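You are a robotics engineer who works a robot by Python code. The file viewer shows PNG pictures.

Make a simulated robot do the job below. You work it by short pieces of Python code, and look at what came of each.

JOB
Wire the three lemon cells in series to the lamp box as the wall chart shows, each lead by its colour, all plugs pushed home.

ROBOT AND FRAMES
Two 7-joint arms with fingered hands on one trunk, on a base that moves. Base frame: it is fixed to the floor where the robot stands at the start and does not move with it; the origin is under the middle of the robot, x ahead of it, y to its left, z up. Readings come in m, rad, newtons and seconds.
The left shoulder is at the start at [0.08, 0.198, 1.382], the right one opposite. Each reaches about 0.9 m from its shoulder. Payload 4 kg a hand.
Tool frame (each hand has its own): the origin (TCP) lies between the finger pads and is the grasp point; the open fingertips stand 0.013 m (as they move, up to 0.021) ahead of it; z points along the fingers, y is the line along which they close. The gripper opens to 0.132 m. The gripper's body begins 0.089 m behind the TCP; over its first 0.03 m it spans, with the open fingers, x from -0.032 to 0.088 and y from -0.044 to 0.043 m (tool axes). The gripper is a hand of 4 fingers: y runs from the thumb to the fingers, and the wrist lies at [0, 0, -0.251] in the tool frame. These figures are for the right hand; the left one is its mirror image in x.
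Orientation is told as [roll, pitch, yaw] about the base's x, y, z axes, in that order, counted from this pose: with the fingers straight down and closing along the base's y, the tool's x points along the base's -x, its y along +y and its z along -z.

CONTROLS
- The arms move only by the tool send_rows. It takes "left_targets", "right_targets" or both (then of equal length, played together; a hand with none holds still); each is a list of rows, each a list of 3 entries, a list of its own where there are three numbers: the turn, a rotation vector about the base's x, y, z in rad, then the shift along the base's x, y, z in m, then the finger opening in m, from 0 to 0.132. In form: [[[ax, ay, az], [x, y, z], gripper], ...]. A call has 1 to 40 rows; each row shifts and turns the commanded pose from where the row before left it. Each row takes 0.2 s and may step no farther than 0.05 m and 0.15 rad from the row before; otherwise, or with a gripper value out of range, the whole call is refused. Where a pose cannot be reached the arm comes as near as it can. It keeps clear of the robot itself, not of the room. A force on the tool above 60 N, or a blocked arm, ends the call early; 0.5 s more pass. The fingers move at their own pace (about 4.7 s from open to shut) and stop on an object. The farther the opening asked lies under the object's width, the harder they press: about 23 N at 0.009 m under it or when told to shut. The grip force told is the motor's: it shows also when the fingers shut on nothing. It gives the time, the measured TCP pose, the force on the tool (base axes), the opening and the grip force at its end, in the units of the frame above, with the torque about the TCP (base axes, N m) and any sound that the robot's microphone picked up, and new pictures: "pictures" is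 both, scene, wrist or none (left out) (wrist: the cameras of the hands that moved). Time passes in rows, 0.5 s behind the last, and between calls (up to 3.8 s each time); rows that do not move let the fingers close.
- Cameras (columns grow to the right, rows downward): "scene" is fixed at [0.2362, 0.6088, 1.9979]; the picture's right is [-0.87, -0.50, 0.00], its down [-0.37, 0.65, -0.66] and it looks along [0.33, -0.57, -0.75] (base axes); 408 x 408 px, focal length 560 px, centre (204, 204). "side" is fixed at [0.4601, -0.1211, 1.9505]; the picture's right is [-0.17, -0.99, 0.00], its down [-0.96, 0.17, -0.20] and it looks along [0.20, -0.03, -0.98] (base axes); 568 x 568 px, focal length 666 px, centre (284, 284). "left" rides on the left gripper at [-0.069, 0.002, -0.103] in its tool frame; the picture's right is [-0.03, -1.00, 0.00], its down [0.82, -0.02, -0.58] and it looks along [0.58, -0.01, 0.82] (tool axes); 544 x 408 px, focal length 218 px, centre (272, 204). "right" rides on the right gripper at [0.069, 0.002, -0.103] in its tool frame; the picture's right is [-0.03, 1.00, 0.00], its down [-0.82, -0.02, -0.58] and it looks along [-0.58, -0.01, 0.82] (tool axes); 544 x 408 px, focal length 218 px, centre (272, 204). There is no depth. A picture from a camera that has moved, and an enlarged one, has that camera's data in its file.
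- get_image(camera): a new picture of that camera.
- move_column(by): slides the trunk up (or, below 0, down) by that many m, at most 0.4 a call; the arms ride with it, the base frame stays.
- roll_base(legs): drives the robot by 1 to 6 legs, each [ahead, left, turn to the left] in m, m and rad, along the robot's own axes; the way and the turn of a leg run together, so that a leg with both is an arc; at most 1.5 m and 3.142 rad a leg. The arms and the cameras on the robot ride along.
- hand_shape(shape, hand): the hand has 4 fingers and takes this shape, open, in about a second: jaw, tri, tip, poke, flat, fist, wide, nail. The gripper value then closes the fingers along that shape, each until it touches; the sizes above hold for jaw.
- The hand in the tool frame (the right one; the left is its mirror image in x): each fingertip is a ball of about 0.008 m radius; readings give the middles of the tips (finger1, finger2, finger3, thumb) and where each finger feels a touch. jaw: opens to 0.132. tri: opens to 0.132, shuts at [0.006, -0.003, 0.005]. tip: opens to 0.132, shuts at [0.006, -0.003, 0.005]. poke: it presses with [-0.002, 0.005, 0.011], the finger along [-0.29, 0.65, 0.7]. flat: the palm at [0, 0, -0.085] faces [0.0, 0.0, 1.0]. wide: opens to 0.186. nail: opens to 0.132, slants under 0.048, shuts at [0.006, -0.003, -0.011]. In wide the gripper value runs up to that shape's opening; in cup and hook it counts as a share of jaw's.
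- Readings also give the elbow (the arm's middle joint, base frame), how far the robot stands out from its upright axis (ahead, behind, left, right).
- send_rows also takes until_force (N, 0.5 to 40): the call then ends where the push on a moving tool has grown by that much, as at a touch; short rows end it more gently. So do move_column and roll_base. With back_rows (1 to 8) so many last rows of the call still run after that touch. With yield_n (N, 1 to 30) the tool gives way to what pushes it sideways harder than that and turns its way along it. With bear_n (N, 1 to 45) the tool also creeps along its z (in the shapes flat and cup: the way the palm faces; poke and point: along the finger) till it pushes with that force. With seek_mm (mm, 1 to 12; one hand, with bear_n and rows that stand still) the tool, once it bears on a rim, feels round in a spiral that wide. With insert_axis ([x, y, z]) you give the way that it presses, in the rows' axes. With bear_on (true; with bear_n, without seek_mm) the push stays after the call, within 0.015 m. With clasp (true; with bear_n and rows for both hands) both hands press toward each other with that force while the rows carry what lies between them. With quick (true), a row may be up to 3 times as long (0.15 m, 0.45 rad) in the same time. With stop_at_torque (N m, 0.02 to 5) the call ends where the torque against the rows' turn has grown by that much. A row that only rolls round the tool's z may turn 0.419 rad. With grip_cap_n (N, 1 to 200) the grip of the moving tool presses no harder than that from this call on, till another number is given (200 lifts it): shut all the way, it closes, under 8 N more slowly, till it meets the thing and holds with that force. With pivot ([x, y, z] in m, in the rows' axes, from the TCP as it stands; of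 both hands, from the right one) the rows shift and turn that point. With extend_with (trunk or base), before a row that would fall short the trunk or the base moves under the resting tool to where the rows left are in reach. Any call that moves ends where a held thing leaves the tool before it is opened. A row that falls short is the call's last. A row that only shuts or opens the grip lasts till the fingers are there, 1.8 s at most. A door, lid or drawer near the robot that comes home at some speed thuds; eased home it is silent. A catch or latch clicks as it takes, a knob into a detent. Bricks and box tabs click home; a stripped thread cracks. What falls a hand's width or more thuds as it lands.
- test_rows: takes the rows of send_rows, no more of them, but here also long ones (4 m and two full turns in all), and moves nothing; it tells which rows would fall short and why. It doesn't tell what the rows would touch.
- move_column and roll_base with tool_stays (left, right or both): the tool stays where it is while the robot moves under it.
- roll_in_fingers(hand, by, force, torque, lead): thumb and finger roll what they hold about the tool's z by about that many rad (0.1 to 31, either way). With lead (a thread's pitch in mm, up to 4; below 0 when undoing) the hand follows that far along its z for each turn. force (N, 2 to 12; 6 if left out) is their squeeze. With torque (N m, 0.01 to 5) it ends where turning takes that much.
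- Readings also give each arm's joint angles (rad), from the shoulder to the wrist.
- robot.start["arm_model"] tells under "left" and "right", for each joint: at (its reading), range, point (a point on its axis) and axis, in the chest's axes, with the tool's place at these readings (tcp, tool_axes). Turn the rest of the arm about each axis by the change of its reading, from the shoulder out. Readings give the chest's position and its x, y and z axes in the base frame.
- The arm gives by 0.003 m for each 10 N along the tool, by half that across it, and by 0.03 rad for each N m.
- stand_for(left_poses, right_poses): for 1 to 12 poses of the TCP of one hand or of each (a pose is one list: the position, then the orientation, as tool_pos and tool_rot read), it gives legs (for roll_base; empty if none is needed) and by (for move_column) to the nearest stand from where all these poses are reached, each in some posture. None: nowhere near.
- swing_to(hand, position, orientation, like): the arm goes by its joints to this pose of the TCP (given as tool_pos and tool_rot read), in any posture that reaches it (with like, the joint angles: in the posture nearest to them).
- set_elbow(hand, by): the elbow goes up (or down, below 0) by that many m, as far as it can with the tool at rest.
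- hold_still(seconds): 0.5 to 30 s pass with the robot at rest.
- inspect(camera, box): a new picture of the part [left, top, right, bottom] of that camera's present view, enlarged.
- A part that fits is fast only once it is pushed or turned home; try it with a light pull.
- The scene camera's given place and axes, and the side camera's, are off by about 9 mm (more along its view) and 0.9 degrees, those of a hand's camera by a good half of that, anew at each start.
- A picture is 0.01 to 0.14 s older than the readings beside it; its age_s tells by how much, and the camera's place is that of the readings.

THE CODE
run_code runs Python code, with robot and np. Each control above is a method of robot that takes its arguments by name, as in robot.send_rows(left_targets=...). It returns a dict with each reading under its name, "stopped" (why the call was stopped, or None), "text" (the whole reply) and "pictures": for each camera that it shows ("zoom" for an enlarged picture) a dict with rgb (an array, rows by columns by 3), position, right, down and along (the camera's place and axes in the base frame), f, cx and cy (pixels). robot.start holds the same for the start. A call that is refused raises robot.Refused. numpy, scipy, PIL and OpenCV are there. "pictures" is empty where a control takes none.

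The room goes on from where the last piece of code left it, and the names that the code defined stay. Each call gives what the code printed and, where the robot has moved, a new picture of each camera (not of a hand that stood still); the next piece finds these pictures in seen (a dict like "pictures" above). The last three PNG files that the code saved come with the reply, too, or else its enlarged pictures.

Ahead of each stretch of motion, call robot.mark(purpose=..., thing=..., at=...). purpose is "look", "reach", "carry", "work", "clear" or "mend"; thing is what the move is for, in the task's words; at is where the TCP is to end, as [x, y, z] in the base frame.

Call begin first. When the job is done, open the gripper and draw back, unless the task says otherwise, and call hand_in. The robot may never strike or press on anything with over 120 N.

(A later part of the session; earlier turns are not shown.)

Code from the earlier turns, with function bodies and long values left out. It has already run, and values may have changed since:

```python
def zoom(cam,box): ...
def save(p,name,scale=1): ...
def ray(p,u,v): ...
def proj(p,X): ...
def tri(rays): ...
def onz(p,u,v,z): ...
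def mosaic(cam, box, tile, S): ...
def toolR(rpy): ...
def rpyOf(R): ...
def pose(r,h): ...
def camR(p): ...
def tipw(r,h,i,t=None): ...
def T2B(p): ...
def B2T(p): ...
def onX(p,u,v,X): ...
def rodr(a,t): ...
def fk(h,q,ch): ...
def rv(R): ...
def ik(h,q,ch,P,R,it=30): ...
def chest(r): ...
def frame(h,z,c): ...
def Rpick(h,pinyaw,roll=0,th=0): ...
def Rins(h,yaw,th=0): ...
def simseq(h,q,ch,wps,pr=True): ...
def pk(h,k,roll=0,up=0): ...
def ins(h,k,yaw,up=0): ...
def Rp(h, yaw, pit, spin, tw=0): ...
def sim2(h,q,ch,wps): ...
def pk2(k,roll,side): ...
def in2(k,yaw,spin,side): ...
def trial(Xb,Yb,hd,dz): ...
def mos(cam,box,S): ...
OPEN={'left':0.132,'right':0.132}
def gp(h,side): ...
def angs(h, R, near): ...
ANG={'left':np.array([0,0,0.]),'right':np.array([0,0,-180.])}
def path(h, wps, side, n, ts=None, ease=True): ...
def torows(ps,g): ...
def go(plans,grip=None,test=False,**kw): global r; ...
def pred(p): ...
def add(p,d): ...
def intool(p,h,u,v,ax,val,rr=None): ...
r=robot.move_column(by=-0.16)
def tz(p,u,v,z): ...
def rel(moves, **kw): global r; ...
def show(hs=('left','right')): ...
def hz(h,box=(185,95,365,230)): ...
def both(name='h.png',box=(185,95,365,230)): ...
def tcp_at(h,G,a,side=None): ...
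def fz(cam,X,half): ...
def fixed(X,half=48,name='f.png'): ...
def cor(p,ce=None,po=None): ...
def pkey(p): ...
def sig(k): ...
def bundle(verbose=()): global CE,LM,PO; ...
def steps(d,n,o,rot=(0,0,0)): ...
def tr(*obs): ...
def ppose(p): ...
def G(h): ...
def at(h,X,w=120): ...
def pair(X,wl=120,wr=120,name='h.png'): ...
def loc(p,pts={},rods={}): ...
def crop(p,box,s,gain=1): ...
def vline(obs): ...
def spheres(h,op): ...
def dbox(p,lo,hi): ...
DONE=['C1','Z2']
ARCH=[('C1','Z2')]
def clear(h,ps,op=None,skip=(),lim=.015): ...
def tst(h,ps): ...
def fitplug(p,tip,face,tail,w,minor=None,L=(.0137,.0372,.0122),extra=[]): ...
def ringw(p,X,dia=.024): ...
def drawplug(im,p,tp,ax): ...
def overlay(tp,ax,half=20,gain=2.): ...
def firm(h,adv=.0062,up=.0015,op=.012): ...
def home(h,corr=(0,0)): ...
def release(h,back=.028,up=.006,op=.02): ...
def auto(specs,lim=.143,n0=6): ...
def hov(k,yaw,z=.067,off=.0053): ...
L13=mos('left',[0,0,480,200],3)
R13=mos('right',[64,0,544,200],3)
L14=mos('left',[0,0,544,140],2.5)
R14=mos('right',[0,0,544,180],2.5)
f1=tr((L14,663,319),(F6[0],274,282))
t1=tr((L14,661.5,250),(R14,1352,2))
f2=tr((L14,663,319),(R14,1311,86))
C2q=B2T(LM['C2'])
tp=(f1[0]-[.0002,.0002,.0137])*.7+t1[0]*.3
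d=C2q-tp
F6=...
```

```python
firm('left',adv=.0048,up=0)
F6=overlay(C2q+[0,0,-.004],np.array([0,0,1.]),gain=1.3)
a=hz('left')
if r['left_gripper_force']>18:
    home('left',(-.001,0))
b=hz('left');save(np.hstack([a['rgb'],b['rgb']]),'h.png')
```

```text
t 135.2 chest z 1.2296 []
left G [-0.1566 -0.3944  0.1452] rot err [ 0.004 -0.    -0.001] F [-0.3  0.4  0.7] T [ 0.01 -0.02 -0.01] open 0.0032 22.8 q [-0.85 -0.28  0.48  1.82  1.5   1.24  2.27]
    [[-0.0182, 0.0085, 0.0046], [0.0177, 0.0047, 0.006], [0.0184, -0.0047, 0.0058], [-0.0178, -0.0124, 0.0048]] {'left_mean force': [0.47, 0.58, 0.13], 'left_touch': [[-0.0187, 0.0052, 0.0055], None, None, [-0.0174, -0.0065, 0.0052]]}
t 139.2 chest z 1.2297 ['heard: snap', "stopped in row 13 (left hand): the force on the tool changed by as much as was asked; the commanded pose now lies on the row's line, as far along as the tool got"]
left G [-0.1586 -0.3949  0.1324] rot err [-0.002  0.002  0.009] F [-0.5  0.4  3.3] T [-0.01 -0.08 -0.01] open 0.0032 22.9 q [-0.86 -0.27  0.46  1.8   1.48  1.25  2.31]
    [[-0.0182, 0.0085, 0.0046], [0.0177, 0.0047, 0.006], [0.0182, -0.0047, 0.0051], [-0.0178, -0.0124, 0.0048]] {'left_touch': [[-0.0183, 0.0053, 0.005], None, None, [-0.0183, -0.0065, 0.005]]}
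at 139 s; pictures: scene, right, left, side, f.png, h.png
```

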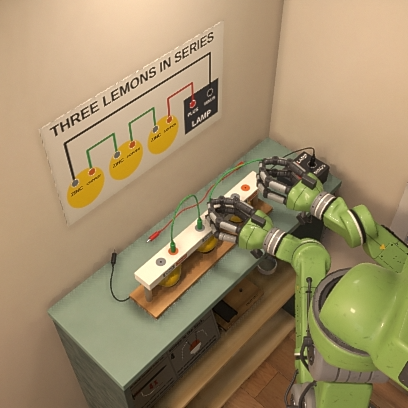

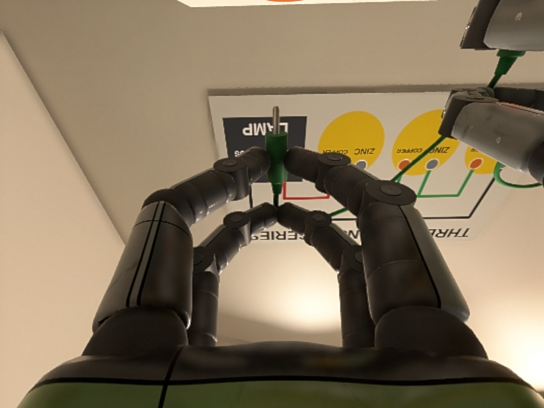

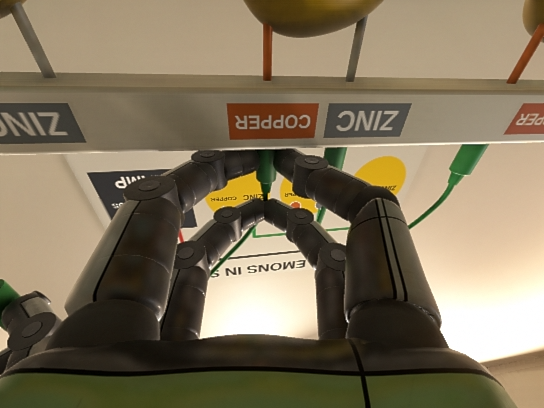

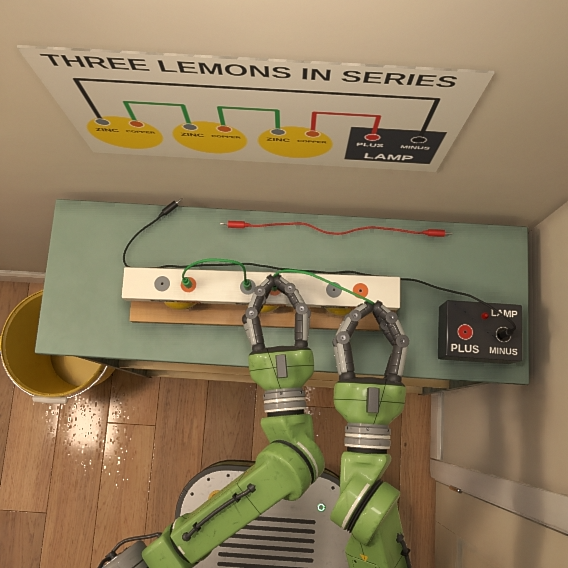

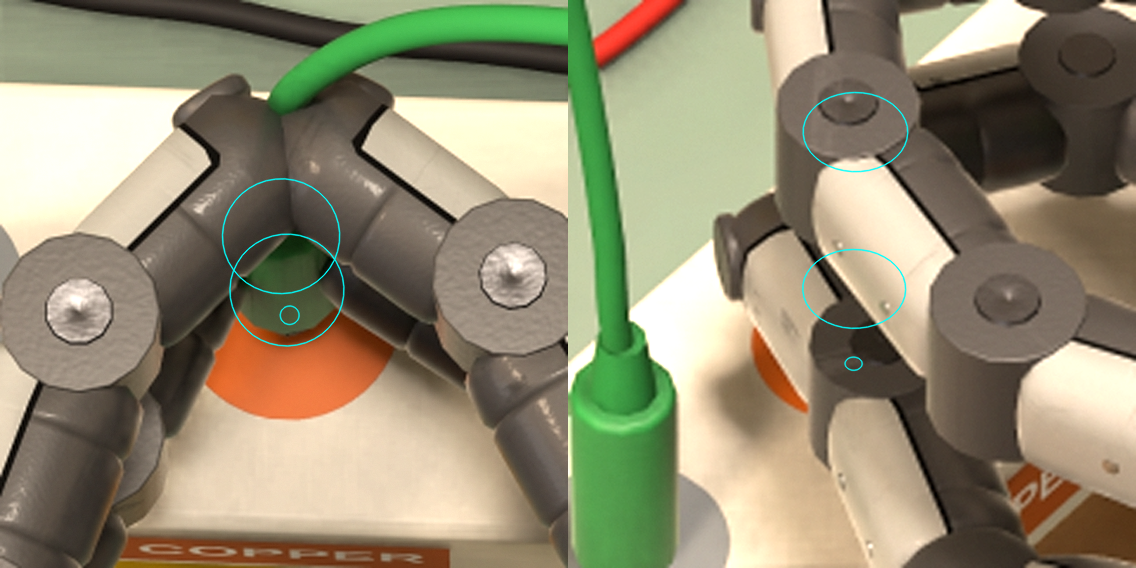

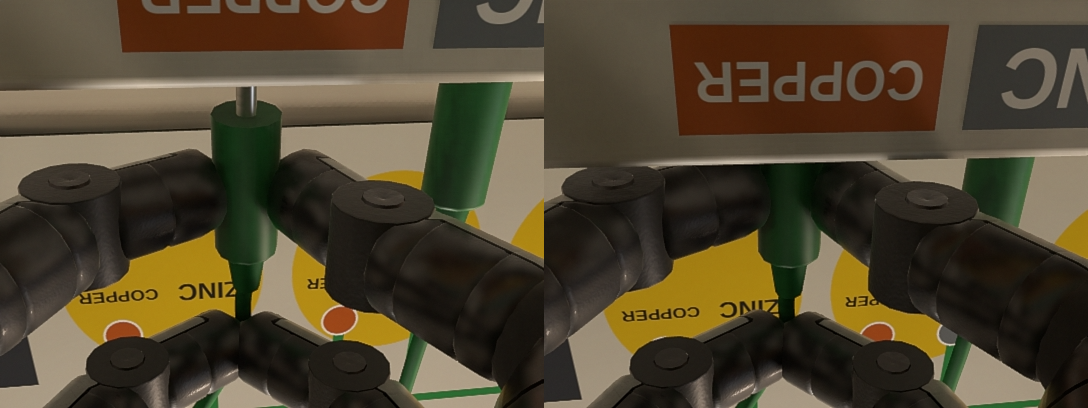

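```python
robot.mark(purpose='clear',thing='green plug in copper socket of lemon 2',at=tcp_at('left',[-.208,-.357,.185],[-2,90,180]))
ps,an=path('left',[([-.188,-.398,.139],[8,90,180]),([-.208,-.357,.185],[-2,90,180])],1,8,ts=[.4,1])
go({'left':([ps[0]]+ps,an)},{'left':.016});DONE.append('C2')
Z3q=B2T(LM['Z3'])
robot.mark(purpose='carry',thing='green plug to zinc socket of lemon 3',at=tcp_at('right',hov('Z3',6,.025),[6,90,-180]))
e=hov('Z3',6,.0335,.0048)
go({'right':path('right',[(e+[-.006,-.007,.018],[5,90,-180]),(e,[6,90,-180])],1,9,ts=[.65,1])})
L15=mos('left',[0,0,300,190],4.5);R15=mos('right',[0,0,540,140],2.5);save(np.vstack([L15['rgb'],R15['rgb']]),'lr.png');pred(L15)
F6=overlay(Z3q+[0,0,.005],np.array([0,0,1.]),gain=1.3)
```

```text
t 142.7 chest z 1.2308 []
left G [-0.2084 -0.3556  0.1833] rot err [ 0.008  0.01  -0.   ] F [ 0.7  0.3 -0.3] T [0.01 0.   0.  ] open 0.0168 0.1 q [-0.78 -0.58  0.56  2.15  1.81  1.07  2.1 ]
    [[-0.0181, 0.0164, 0.0059], [0.0181, 0.0155, 0.0054], [0.0181, -0.016, 0.005], [-0.0176, -0.0157, 0.005]] {}
t 144.9 chest z 1.2308 []
right G [-0.1576 -0.4839  0.1525] rot err [ 0.001  0.002 -0.   ] F [ 0.3 -0.1 -0.3] T [ 0.01  0.   -0.01] open 0.0054 4.9 q [-0.37 -0.54  0.43  2.15  2.45  0.62  1.88]
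    [[0.018, 0.0122, 0.0055], [-0.0182, 0.0066, 0.0033], [-0.0175, -0.0068, 0.004], [0.0187, -0.0106, 0.0044]] {'right_touch': [[0.0183, 0.0064, 0.0074], None, None, [0.0194, -0.0053, 0.007]]}
left {'Z2': [1231.0, 87.0], 'C2': [923.0, 84.0], 'Z3': [254.0, 74.0], 'chM': [652.0, 743.0], 'chZ3': [1132.0, 756.0], 'aRt': [1233.0, 420.0], 'aRf': [1232.0, 515.0], 'aBt': [961.0, 395.0], 'aBf': [975.0, 492.0]}
at 150 s; pictures: scene, right, left, side, lr.png, f.png
```

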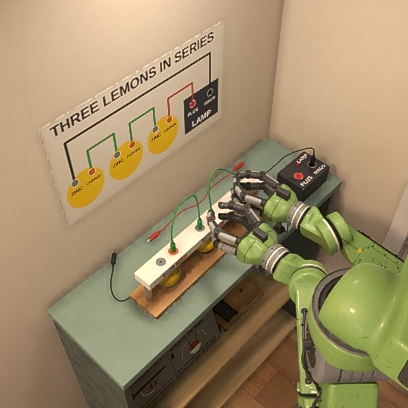

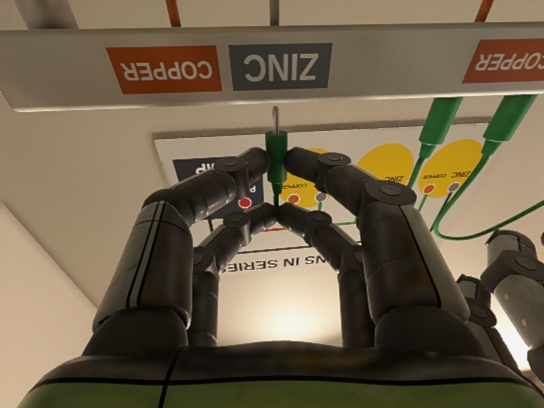

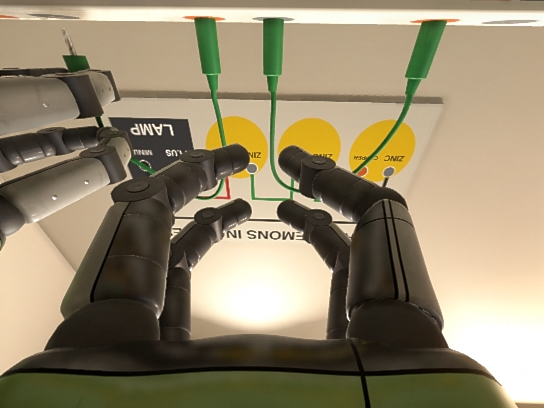

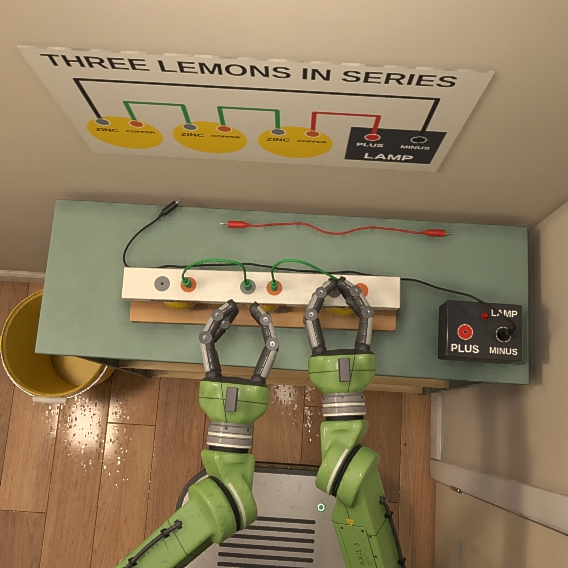

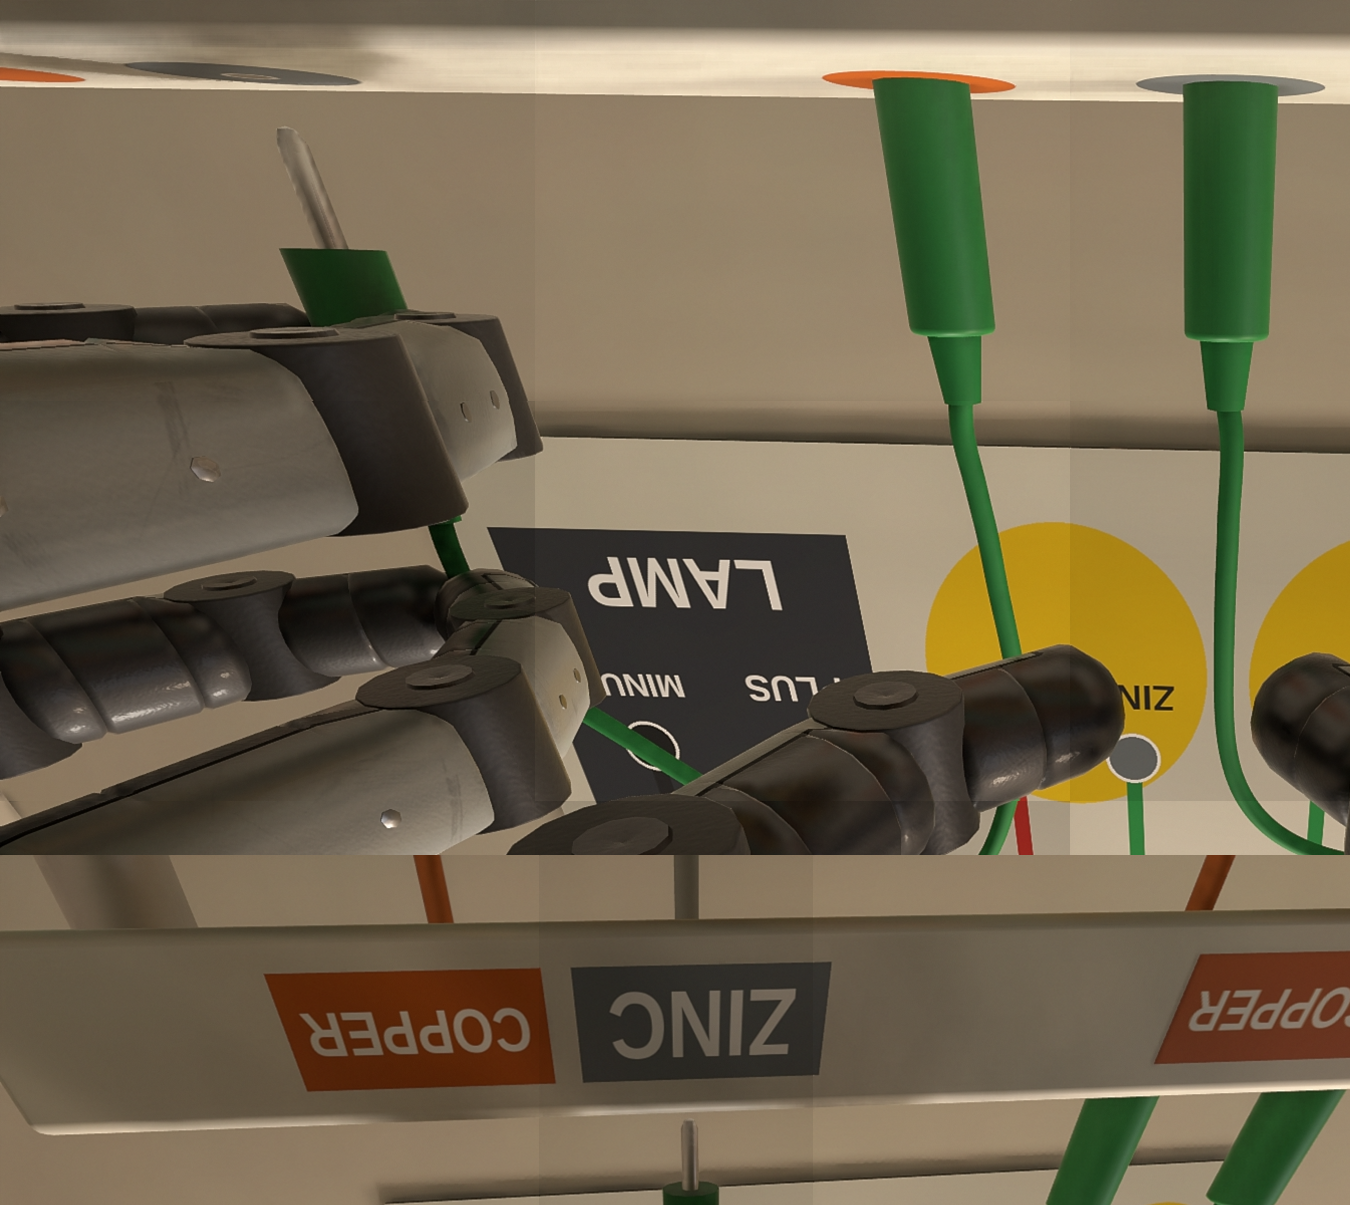

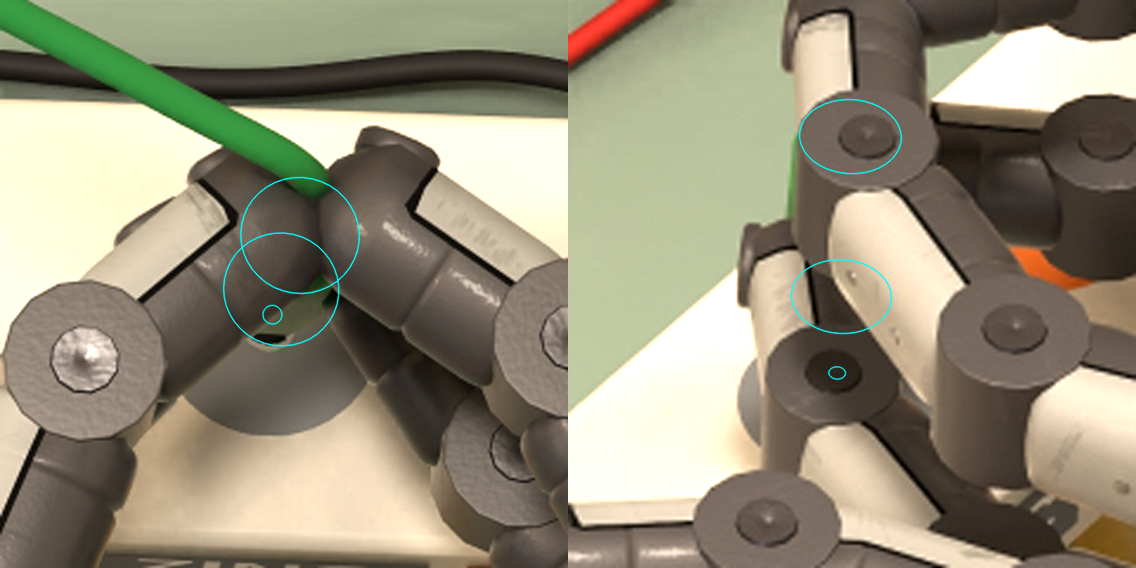

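```python
loc(L15,{'Z3':(249,76),'C2':(921,83),'Z2':(1230.5,87),'chZ3':(1134,759)})
loc(R15,rods={'C3':(433.5,34),'Z3':(686.5,32),'C2':(1209.5,28)})
t1=tr((L15,286,128),(R15,689.5,1121-855));print(t1,tr((L15,335,249),(R15,690.5,1188-855)),Z3q.round(4))
d=Z3q-t1[0];print(d)
def enter(h,d):
    rel({h:steps([d[0],d[1],min(d[2]+.002,-.0005)],2,OPEN[h])+steps([0,0,d[2]-min(d[2]+.002,-.0005)-.0062],5,OPEN[h])},until_force=4)
if np.abs(d[:2]).max()<.0025:
    robot.mark(purpose='work',thing='green plug into zinc socket of lemon 3',at=tcp_at('right',Z3q+[0,0,.015],[6,90,-180]))
    enter('right',d)
    a=hz('left',(10,0,150,105));b=hz('right');save(np.hstack([a['rgb'],b['rgb']]),'h.png')
```

```text
loc left [ 0.0009 -0.0003  0.      0.0018  0.0008 -0.0006] [ 0.2 -0.3 -0.2  0.6  0.3 -0.1 -0.8 -0.9]
loc right [ 0.0007  0.0003 -0.      0.0002 -0.0004  0.    ] [-0.5  0.3  0.1]
(array([-0.1532, -0.4825,  0.1238]), array([0.0001, 0.0001])) (array([-0.1535, -0.4824,  0.1373]), array([0., 0.])) [-0.155  -0.483   0.1183]
[-0.00180053 -0.0005133  -0.00548492]
t 151.6 chest z 1.2309 []
right G [-0.1606 -0.4851  0.1414] rot err [ 0.002  0.    -0.002] F [-0.2  0.1  1.8] T [0.02 0.01 0.  ] open 0.0052 5.8 q [-0.36 -0.54  0.4   2.15  2.43  0.58  1.93]
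    [[0.018, 0.0122, 0.0055], [-0.0182, 0.0066, 0.0033], [-0.0175, -0.0068, 0.004], [0.0187, -0.0088, 0.005]] {'right_touch': [[0.0176, 0.0073, 0.0069], None, None, [0.0193, -0.0055, 0.0075]]}
at 152 s; pictures: scene, right, side, h.png
```

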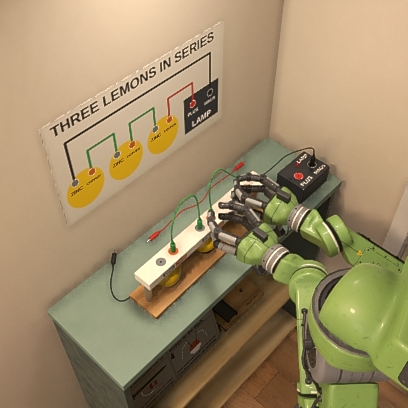

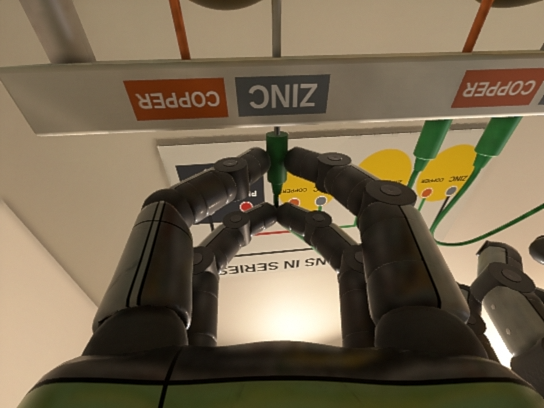

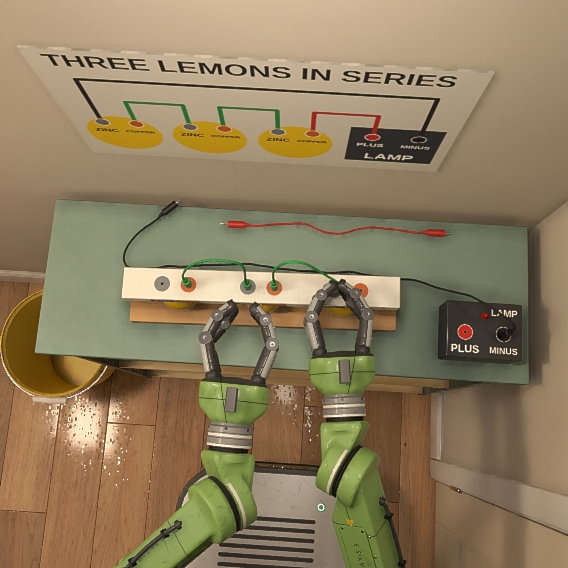

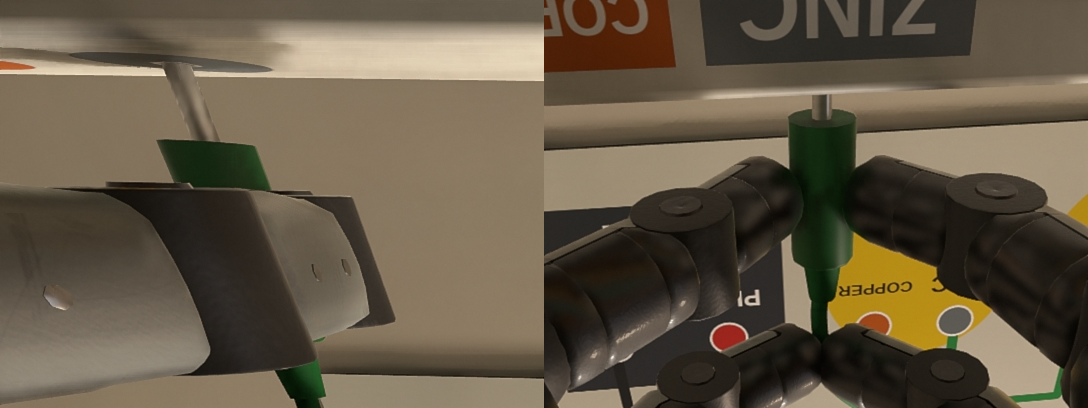

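```python
firm('right',adv=.0052,up=.001)
a=hz('left',(10,0,150,105))
if r['right_gripper_force']>18:
    home('right',(-.001,.0003))
b=hz('left',(10,0,150,105));save(np.hstack([a['rgb'],b['rgb']]),'h.png')
B16=mos('side',[50,185,290,305],5);B17=mos('side',[290,200,530,340],5);save(np.vstack([B16['rgb'],B17['rgb']]),'b.png')
```

```text
t 154.5 chest z 1.2308 []
right G [-0.1553 -0.4853  0.1409] rot err [ 0.002  0.003 -0.001] F [ 0.5 -0.7  0.4] T [ 0.01 -0.04  0.03] open 0.0024 23.0 q [-0.36 -0.53  0.4   2.13  2.44  0.58  1.92]
    [[0.018, 0.0122, 0.0055], [-0.0175, 0.0042, 0.006], [-0.0181, -0.0046, 0.0059], [0.0187, -0.0088, 0.005]] {'right_mean force': [0.45, -0.57, 0.61], 'right_touch': [[0.0181, 0.0075, 0.0058], None, None, [0.019, -0.0047, 0.0049]]}
t 157.7 chest z 1.2307 ['heard: snap', "stopped in row 13 (right hand): the force on the tool changed by as much as was asked; the commanded pose now lies on the row's line, as far along as the tool got"]
right G [-0.1561 -0.4838  0.132 ] rot err [-0.002 -0.003  0.002] F [ 1.5 -2.   4.1] T [-0.04 -0.12  0.04] open 0.0022 23.3 q [-0.36 -0.52  0.38  2.12  2.41  0.55  1.97]
    [[0.0176, 0.0111, 0.0053], [-0.0184, 0.0048, 0.0048], [-0.0181, -0.0046, 0.0059], [0.0182, -0.0106, 0.0046]] {'right_touch': [[0.0175, 0.0072, 0.0054], None, None, [0.0177, -0.0058, 0.0051]]}
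at 158 s; pictures: scene, right, side, h.png, b.png
```

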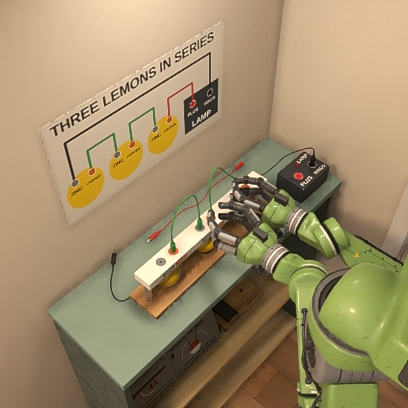

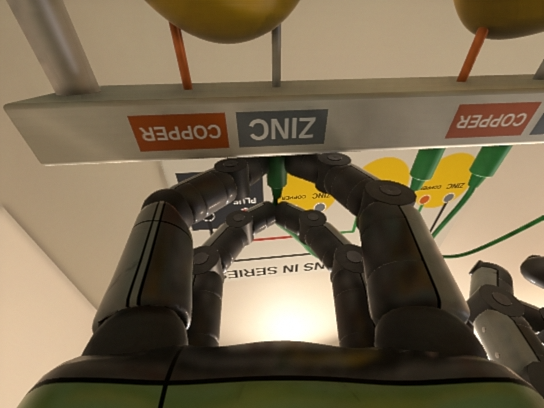

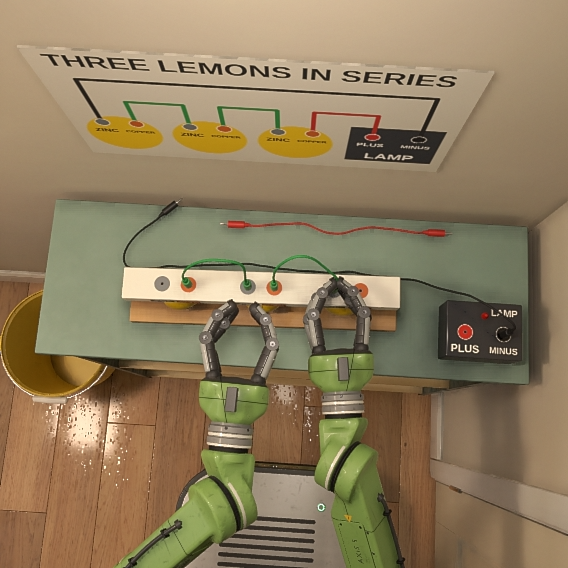

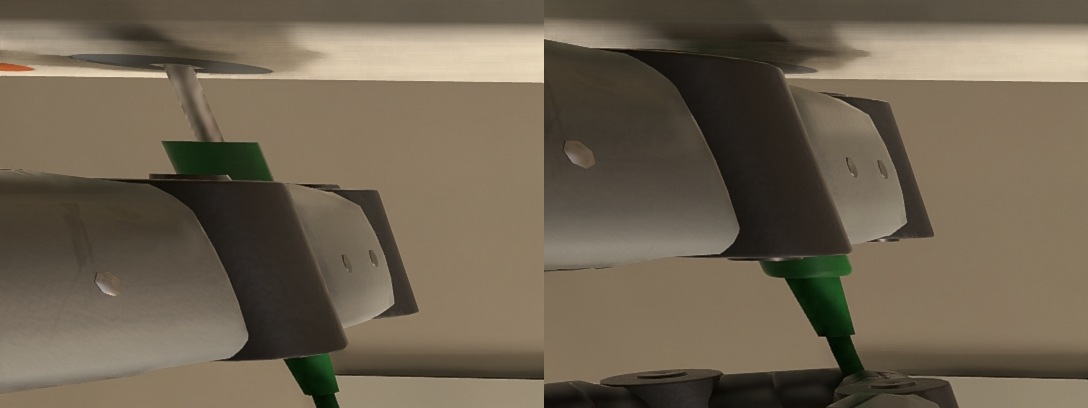

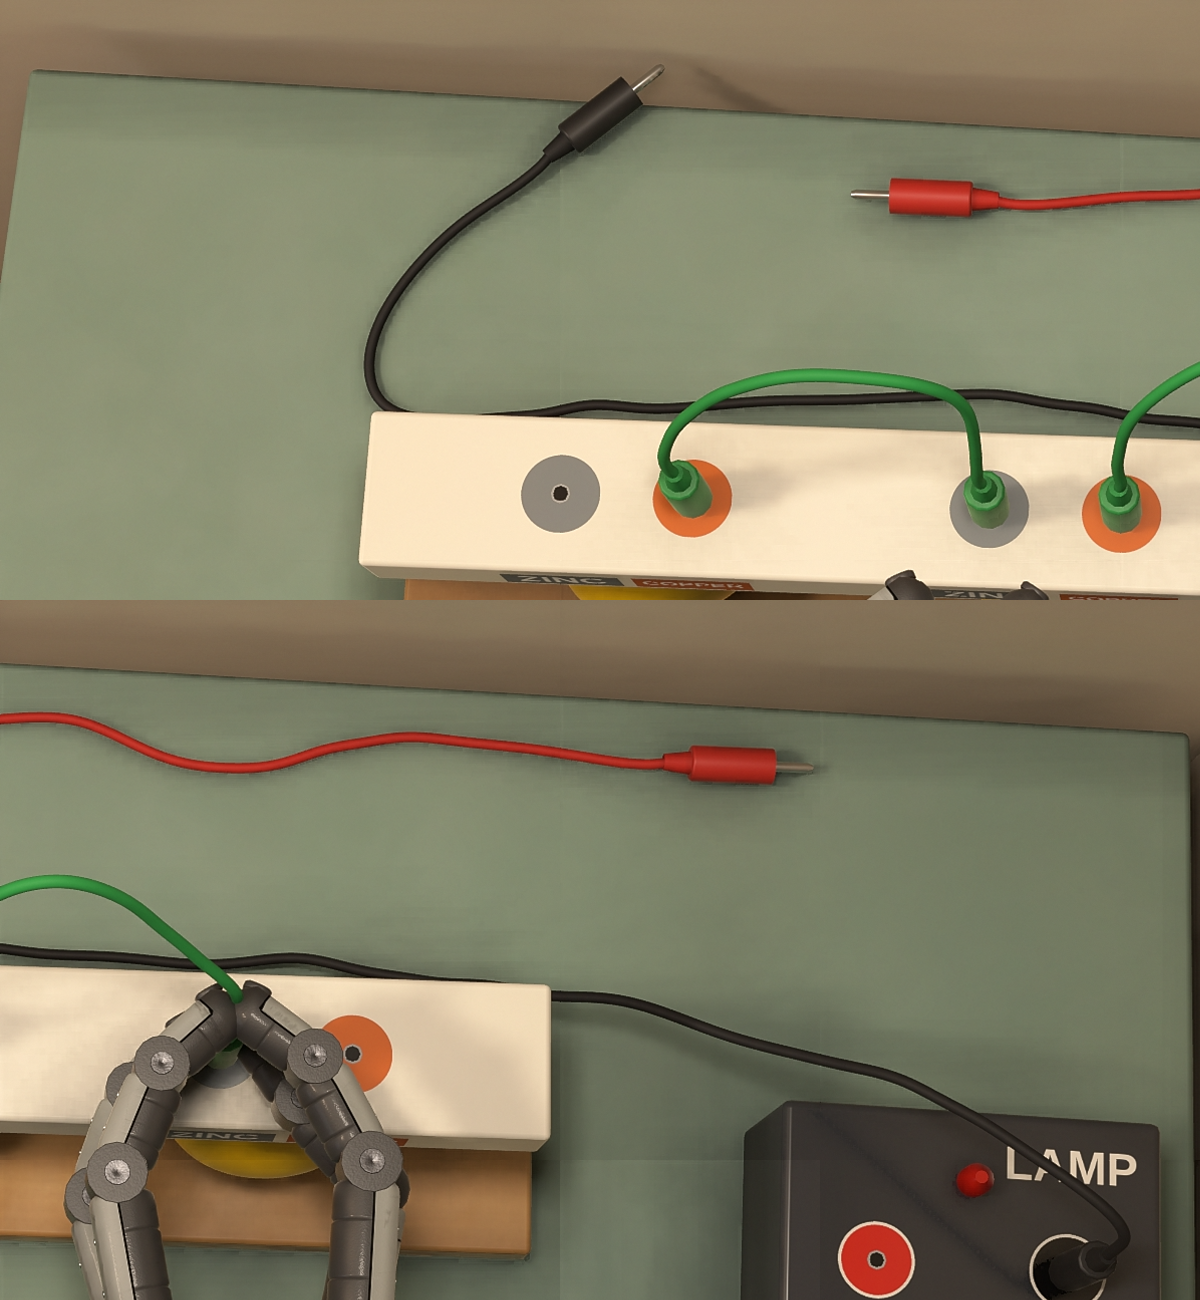

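```python
robot.mark(purpose='clear',thing='green plug in zinc socket of lemon 3',at=tcp_at('right',[-.184,-.487,.138],ANG['right']))
release('right',op=.0165);DONE.append('Z3');ARCH.append(('C2','Z3'))
B18=mos('side',[160,220,380,310],5);A18=mos('scene',[130,140,280,260],1100/150);save(np.vstack([B18['rgb'],A18['rgb'][:,:1100]]),'b.png')
print([tz(B16,*uv,.002).round(3) for uv in [(400,413),(370,360),(395,295),(450,238),(520,183),(550,155)]],tz(B16,633,90,.0062).round(4))
print('rL',tz(B16,891,195.5,.0062).round(4),tz(B16,971,198.5,.0062).round(4),'rR',tz(B17,775,167,.0062).round(4),tz(B17,692,163,.0062).round(4))
```

```text
t 160.7 chest z 1.2308 []
right G [-0.1848 -0.4871  0.1375] rot err [-0.001  0.012  0.003] F [ 0.1 -0.6  0.1] T [-0.03  0.    0.01] open 0.0166 0.1 q [-0.4  -0.61  0.37  2.21  2.35  0.58  2.  ]
    [[0.0183, 0.0154, 0.0059], [-0.0181, 0.0179, 0.0055], [-0.0172, -0.0162, 0.0053], [0.0176, -0.0166, 0.0047]] {}
[array([-0.115, -0.142,  0.002]), array([-0.097, -0.13 ,  0.002]), array([-0.074, -0.136,  0.002]), array([-0.052, -0.152,  0.002]), array([-0.031, -0.174,  0.002]), array([-0.021, -0.184,  0.002])] [ 0.003  -0.211   0.0062]
rL [-0.0293 -0.303   0.0062] [-0.0287 -0.3305  0.0062] rR [-0.023  -0.6736  0.0062] [-0.0234 -0.6453  0.0062]
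at 161 s; pictures: scene, right, side, b.png
```

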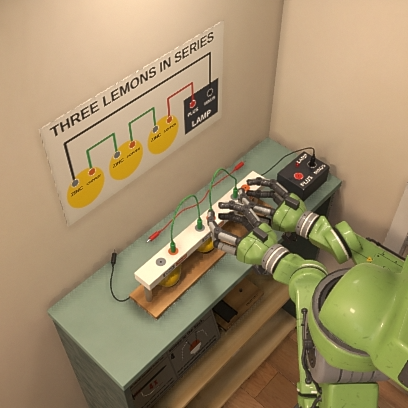

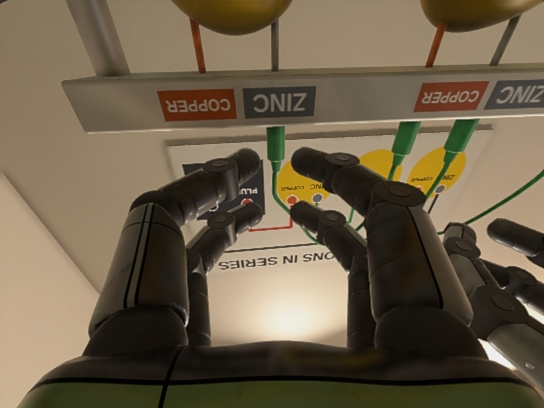

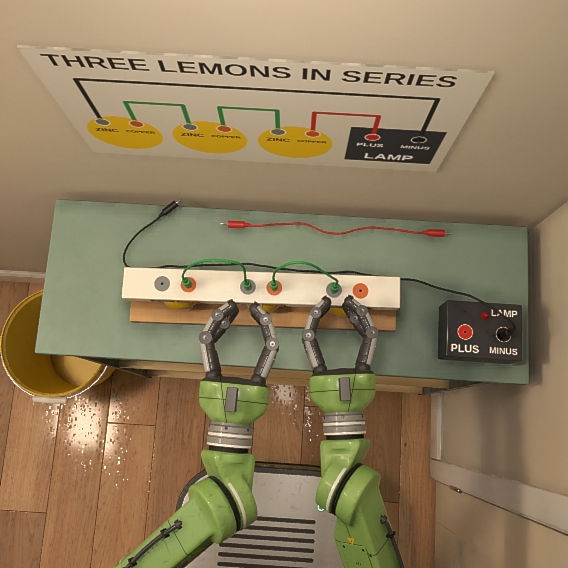

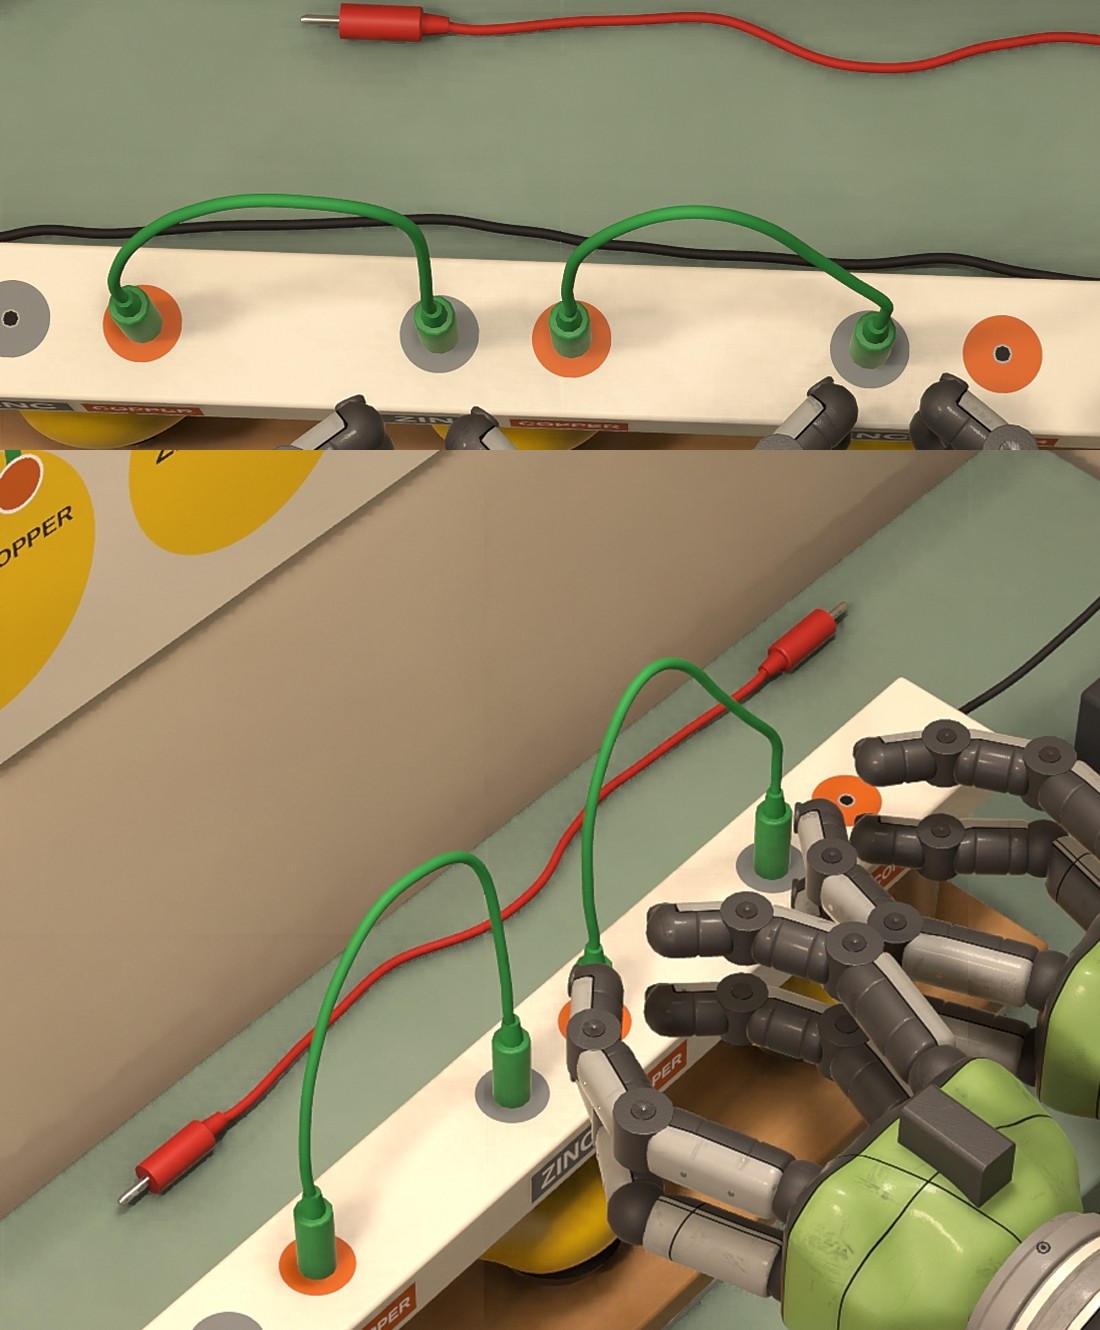

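```python
def dens(pts): 
    pts=np.array(pts,float);return np.concatenate([np.linspace(a,b,20) for a,b in zip(pts,pts[1:])])
for sp,sc in (([(200,209),(270,200),(350,208),(400,222)],[(320,1020),(350,945),(385,895),(425,867),(460,857),(487,880),(502,950)]),([(620,227),(690,212),(760,228),(820,262)],[(595,780),(615,715),(640,680),(672,662),(700,675),(740,708),(775,740)])):
    print([B2T(min((tri([ray(cor(B18),*s),ray(cor(A18),u,v-450)]) for u,v in dens(sc)),key=lambda t:t[1][0])[0]).round(3) for s in sp])
robot.mark(purpose='reach',thing='both plugs of the red lead',at=tcp_at('left',[-.0293,-.318,.0105],[0,8,90]))
r=robot.move_column(by=0.11);show()
ts=[.35,.72,1]
pl=auto({'left':([([-.135,-.335,.305],[-1,56,142]),([-.062,-.32,.215],[0,17,96]),([-.036,-.318,.045],[0,8,90])],ts),
         'right':([([-.17,-.585,.25],[2,58,-144]),([-.07,-.65,.17],[0,22,-97]),([-.032,-.6585,.045],[0,13,-90])],ts)})
for h in pl: clear(h,pl[h][0],lim=.02)
go(pl,test=True)
```

```text
[array([-0.152, -0.296,  0.239]), array([-0.149, -0.315,  0.242]), array([-0.149, -0.335,  0.236]), array([-0.149, -0.348,  0.223])]
[array([-0.144, -0.407,  0.211]), array([-0.146, -0.426,  0.244]), array([-0.147, -0.445,  0.235]), array([-0.15 , -0.463,  0.211])]
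t 162.6 chest z 1.3401 []
left G [-0.2065 -0.3554  0.2923] rot err [ 0.008  0.01  -0.   ] F [-0.1  1.  -0.5] T [ 0.   -0.02 -0.01] open 0.0168 0.1 q [-0.78 -0.59  0.57  2.15  1.81  1.06  2.1 ]
    [[-0.0181, 0.0164, 0.0059], [0.0181, 0.0155, 0.0054], [0.0181, -0.016, 0.005], [-0.0176, -0.0157, 0.005]] {}
right G [-0.1846 -0.4867  0.2445] rot err [-0.001  0.012 -0.002] F [ 0.2 -1.   0.7] T [-0.01  0.02  0.  ] open 0.0166 0.0 q [-0.4  -0.61  0.37  2.21  2.35  0.58  2.01]
    [[0.0183, 0.0154, 0.0059], [-0.0181, 0.0179, 0.0055], [-0.0172, -0.0162, 0.0053], [0.0176, -0.0166, 0.0047]] {}
rows 26
clear left {'wall': (0.0059, 'fing', 26), 'chart': (0.0162, 'fing', 21), 'C1Z2': (0.0122, 'fing', 18)}
clear right {'wall': (0.0078, 'fing', 26), 'C2Z3': (0.0147, 'fing', 2)}
max step 0.14 0.029 every row is in reach
left fingertips at the last pose, as now bent (base frame): [[0.776, -0.09, 0.894], [0.768, -0.125, 0.894], [0.799, -0.133, 0.899], [0.807, -0.098, 0.899]]
right fingertips at the last pose, as now bent (base frame): [[0.703, -0.422, 0.892], [0.71, -0.387, 0.891], [0.741, -0.394, 0.9], [0.733, -0.429, 0.9]]
at 163 s; pictures: scene, right, left, side
```

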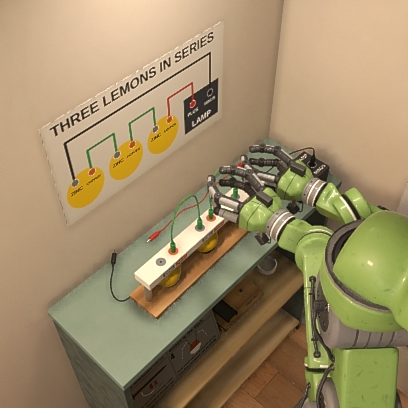

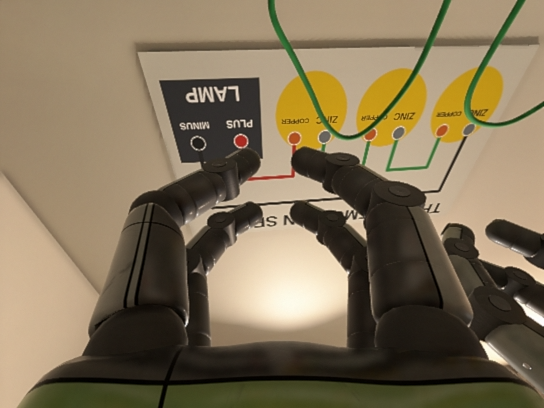

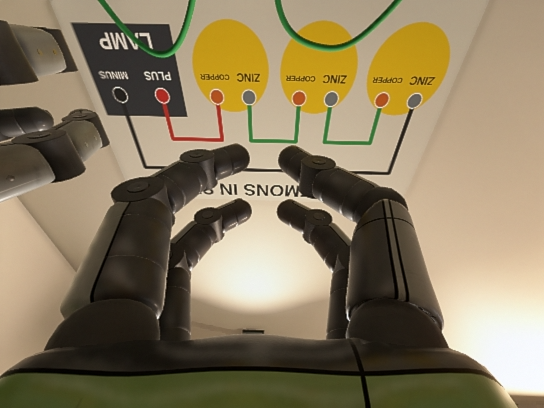

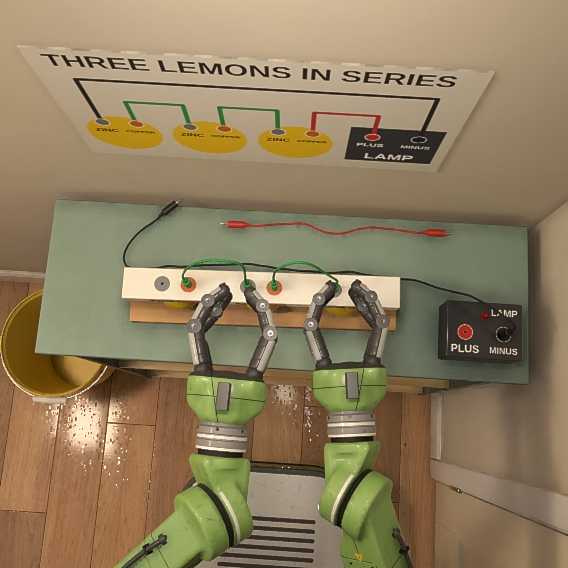

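```python
go(pl)
a,b=both(box=(150,40,390,220))
```

```text
t 169.0 chest z 1.3403 []
left G [-0.0358 -0.3195  0.044 ] rot err [ 0.002 -0.001  0.   ] F [-0.2  0.5 -0.4] T [-0.    0.02  0.  ] open 0.0168 0.0 q [-0.26  0.53  0.63  0.49  2.52  1.83 -0.32]
    [[-0.0181, 0.0164, 0.0059], [0.0181, 0.0155, 0.0054], [0.0181, -0.016, 0.005], [-0.0176, -0.0157, 0.005]] {}
right G [-0.0304 -0.6587  0.0468] rot err [-0.002  0.004 -0.003] F [1.  0.1 0.8] T [ 0.01  0.   -0.03] open 0.0166 0.0 q [ 0.09  0.35  0.74  0.65  2.59  1.82 -0.66]
    [[0.0183, 0.0154, 0.0059], [-0.0181, 0.0179, 0.0055], [-0.0172, -0.0162, 0.0053], [0.0176, -0.0166, 0.0047]] {}
at 169 s; pictures: scene, right, left, side, h.png
```

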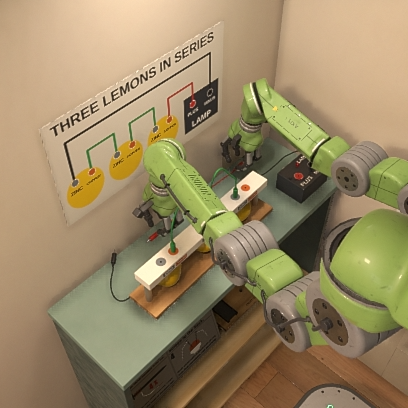

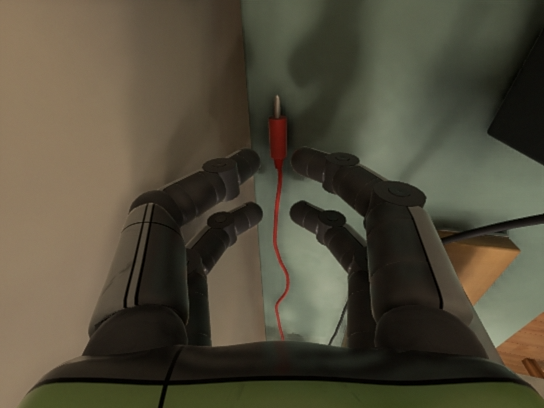

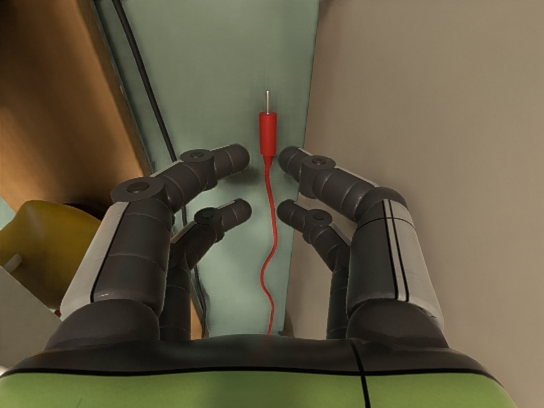

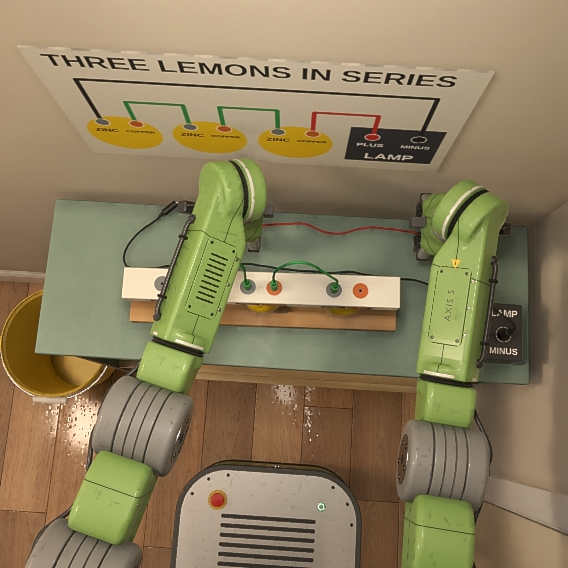

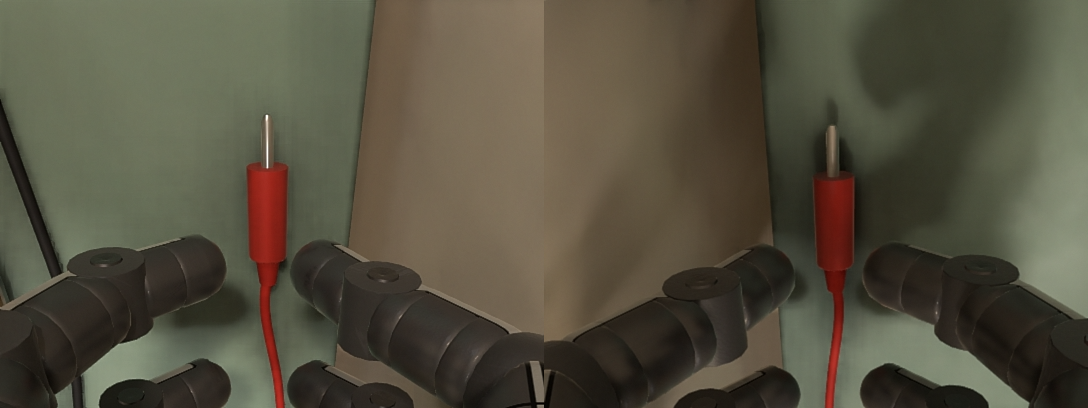

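```python
fl=tz(a,267.5,167,.0062);fr=tz(b,834-544,175.5,.0062);print(fl.round(4),tz(a,267.5,259,.0062).round(4),fr.round(4),tz(b,835.5-544,267,.0062).round(4))
pl={'left':path('left',[([fl[0]-.0015,fl[1]-.0155,.0106],[0,7.5,90])],1,7),'right':path('right',[([fr[0]-.002,fr[1]+.0155,.0115],[0,12,-90])],1,7)}
go(pl,until_force=5)
both();
```

```text
[-0.0295 -0.303   0.0062] [-0.0291 -0.3311  0.0062] [-0.0235 -0.6728  0.0062] [-0.0238 -0.6438  0.0062]
t 171.2 chest z 1.3409 ["stopped in row 7 (right hand): the force on the tool changed by as much as was asked; the commanded pose now lies on the row's line, as far along as the tool got"]
left G [-0.0329 -0.3178  0.0156] rot err [-0.001 -0.001 -0.001] F [-0.1  0.5  0.5] T [-0.04 -0.01  0.03] open 0.0168 0.0 q [-0.25  0.6   0.51  0.46  2.58  1.73 -0.27]
    [[-0.0181, 0.0164, 0.0059], [0.0181, 0.0155, 0.0054], [0.0181, -0.016, 0.005], [-0.0176, -0.0157, 0.005]] {}
right G [-0.0284 -0.6561  0.0145] rot err [-0.001 -0.008 -0.007] F [-3.7 -0.1  0. ] T [ 0.01 -0.17 -0.04] open 0.015 0.1 q [ 0.09  0.4   0.63  0.61  2.64  1.71 -0.61]
    [[0.0183, 0.0154, 0.0059], [-0.0178, 0.0165, 0.006], [-0.0172, -0.0162, 0.0053], [0.0176, -0.016, 0.0055]] {'right_touch': [None, None, None, [0.0183, -0.0547, -0.0399]]}
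at 171 s; pictures: scene, right, left, side, h.png
```

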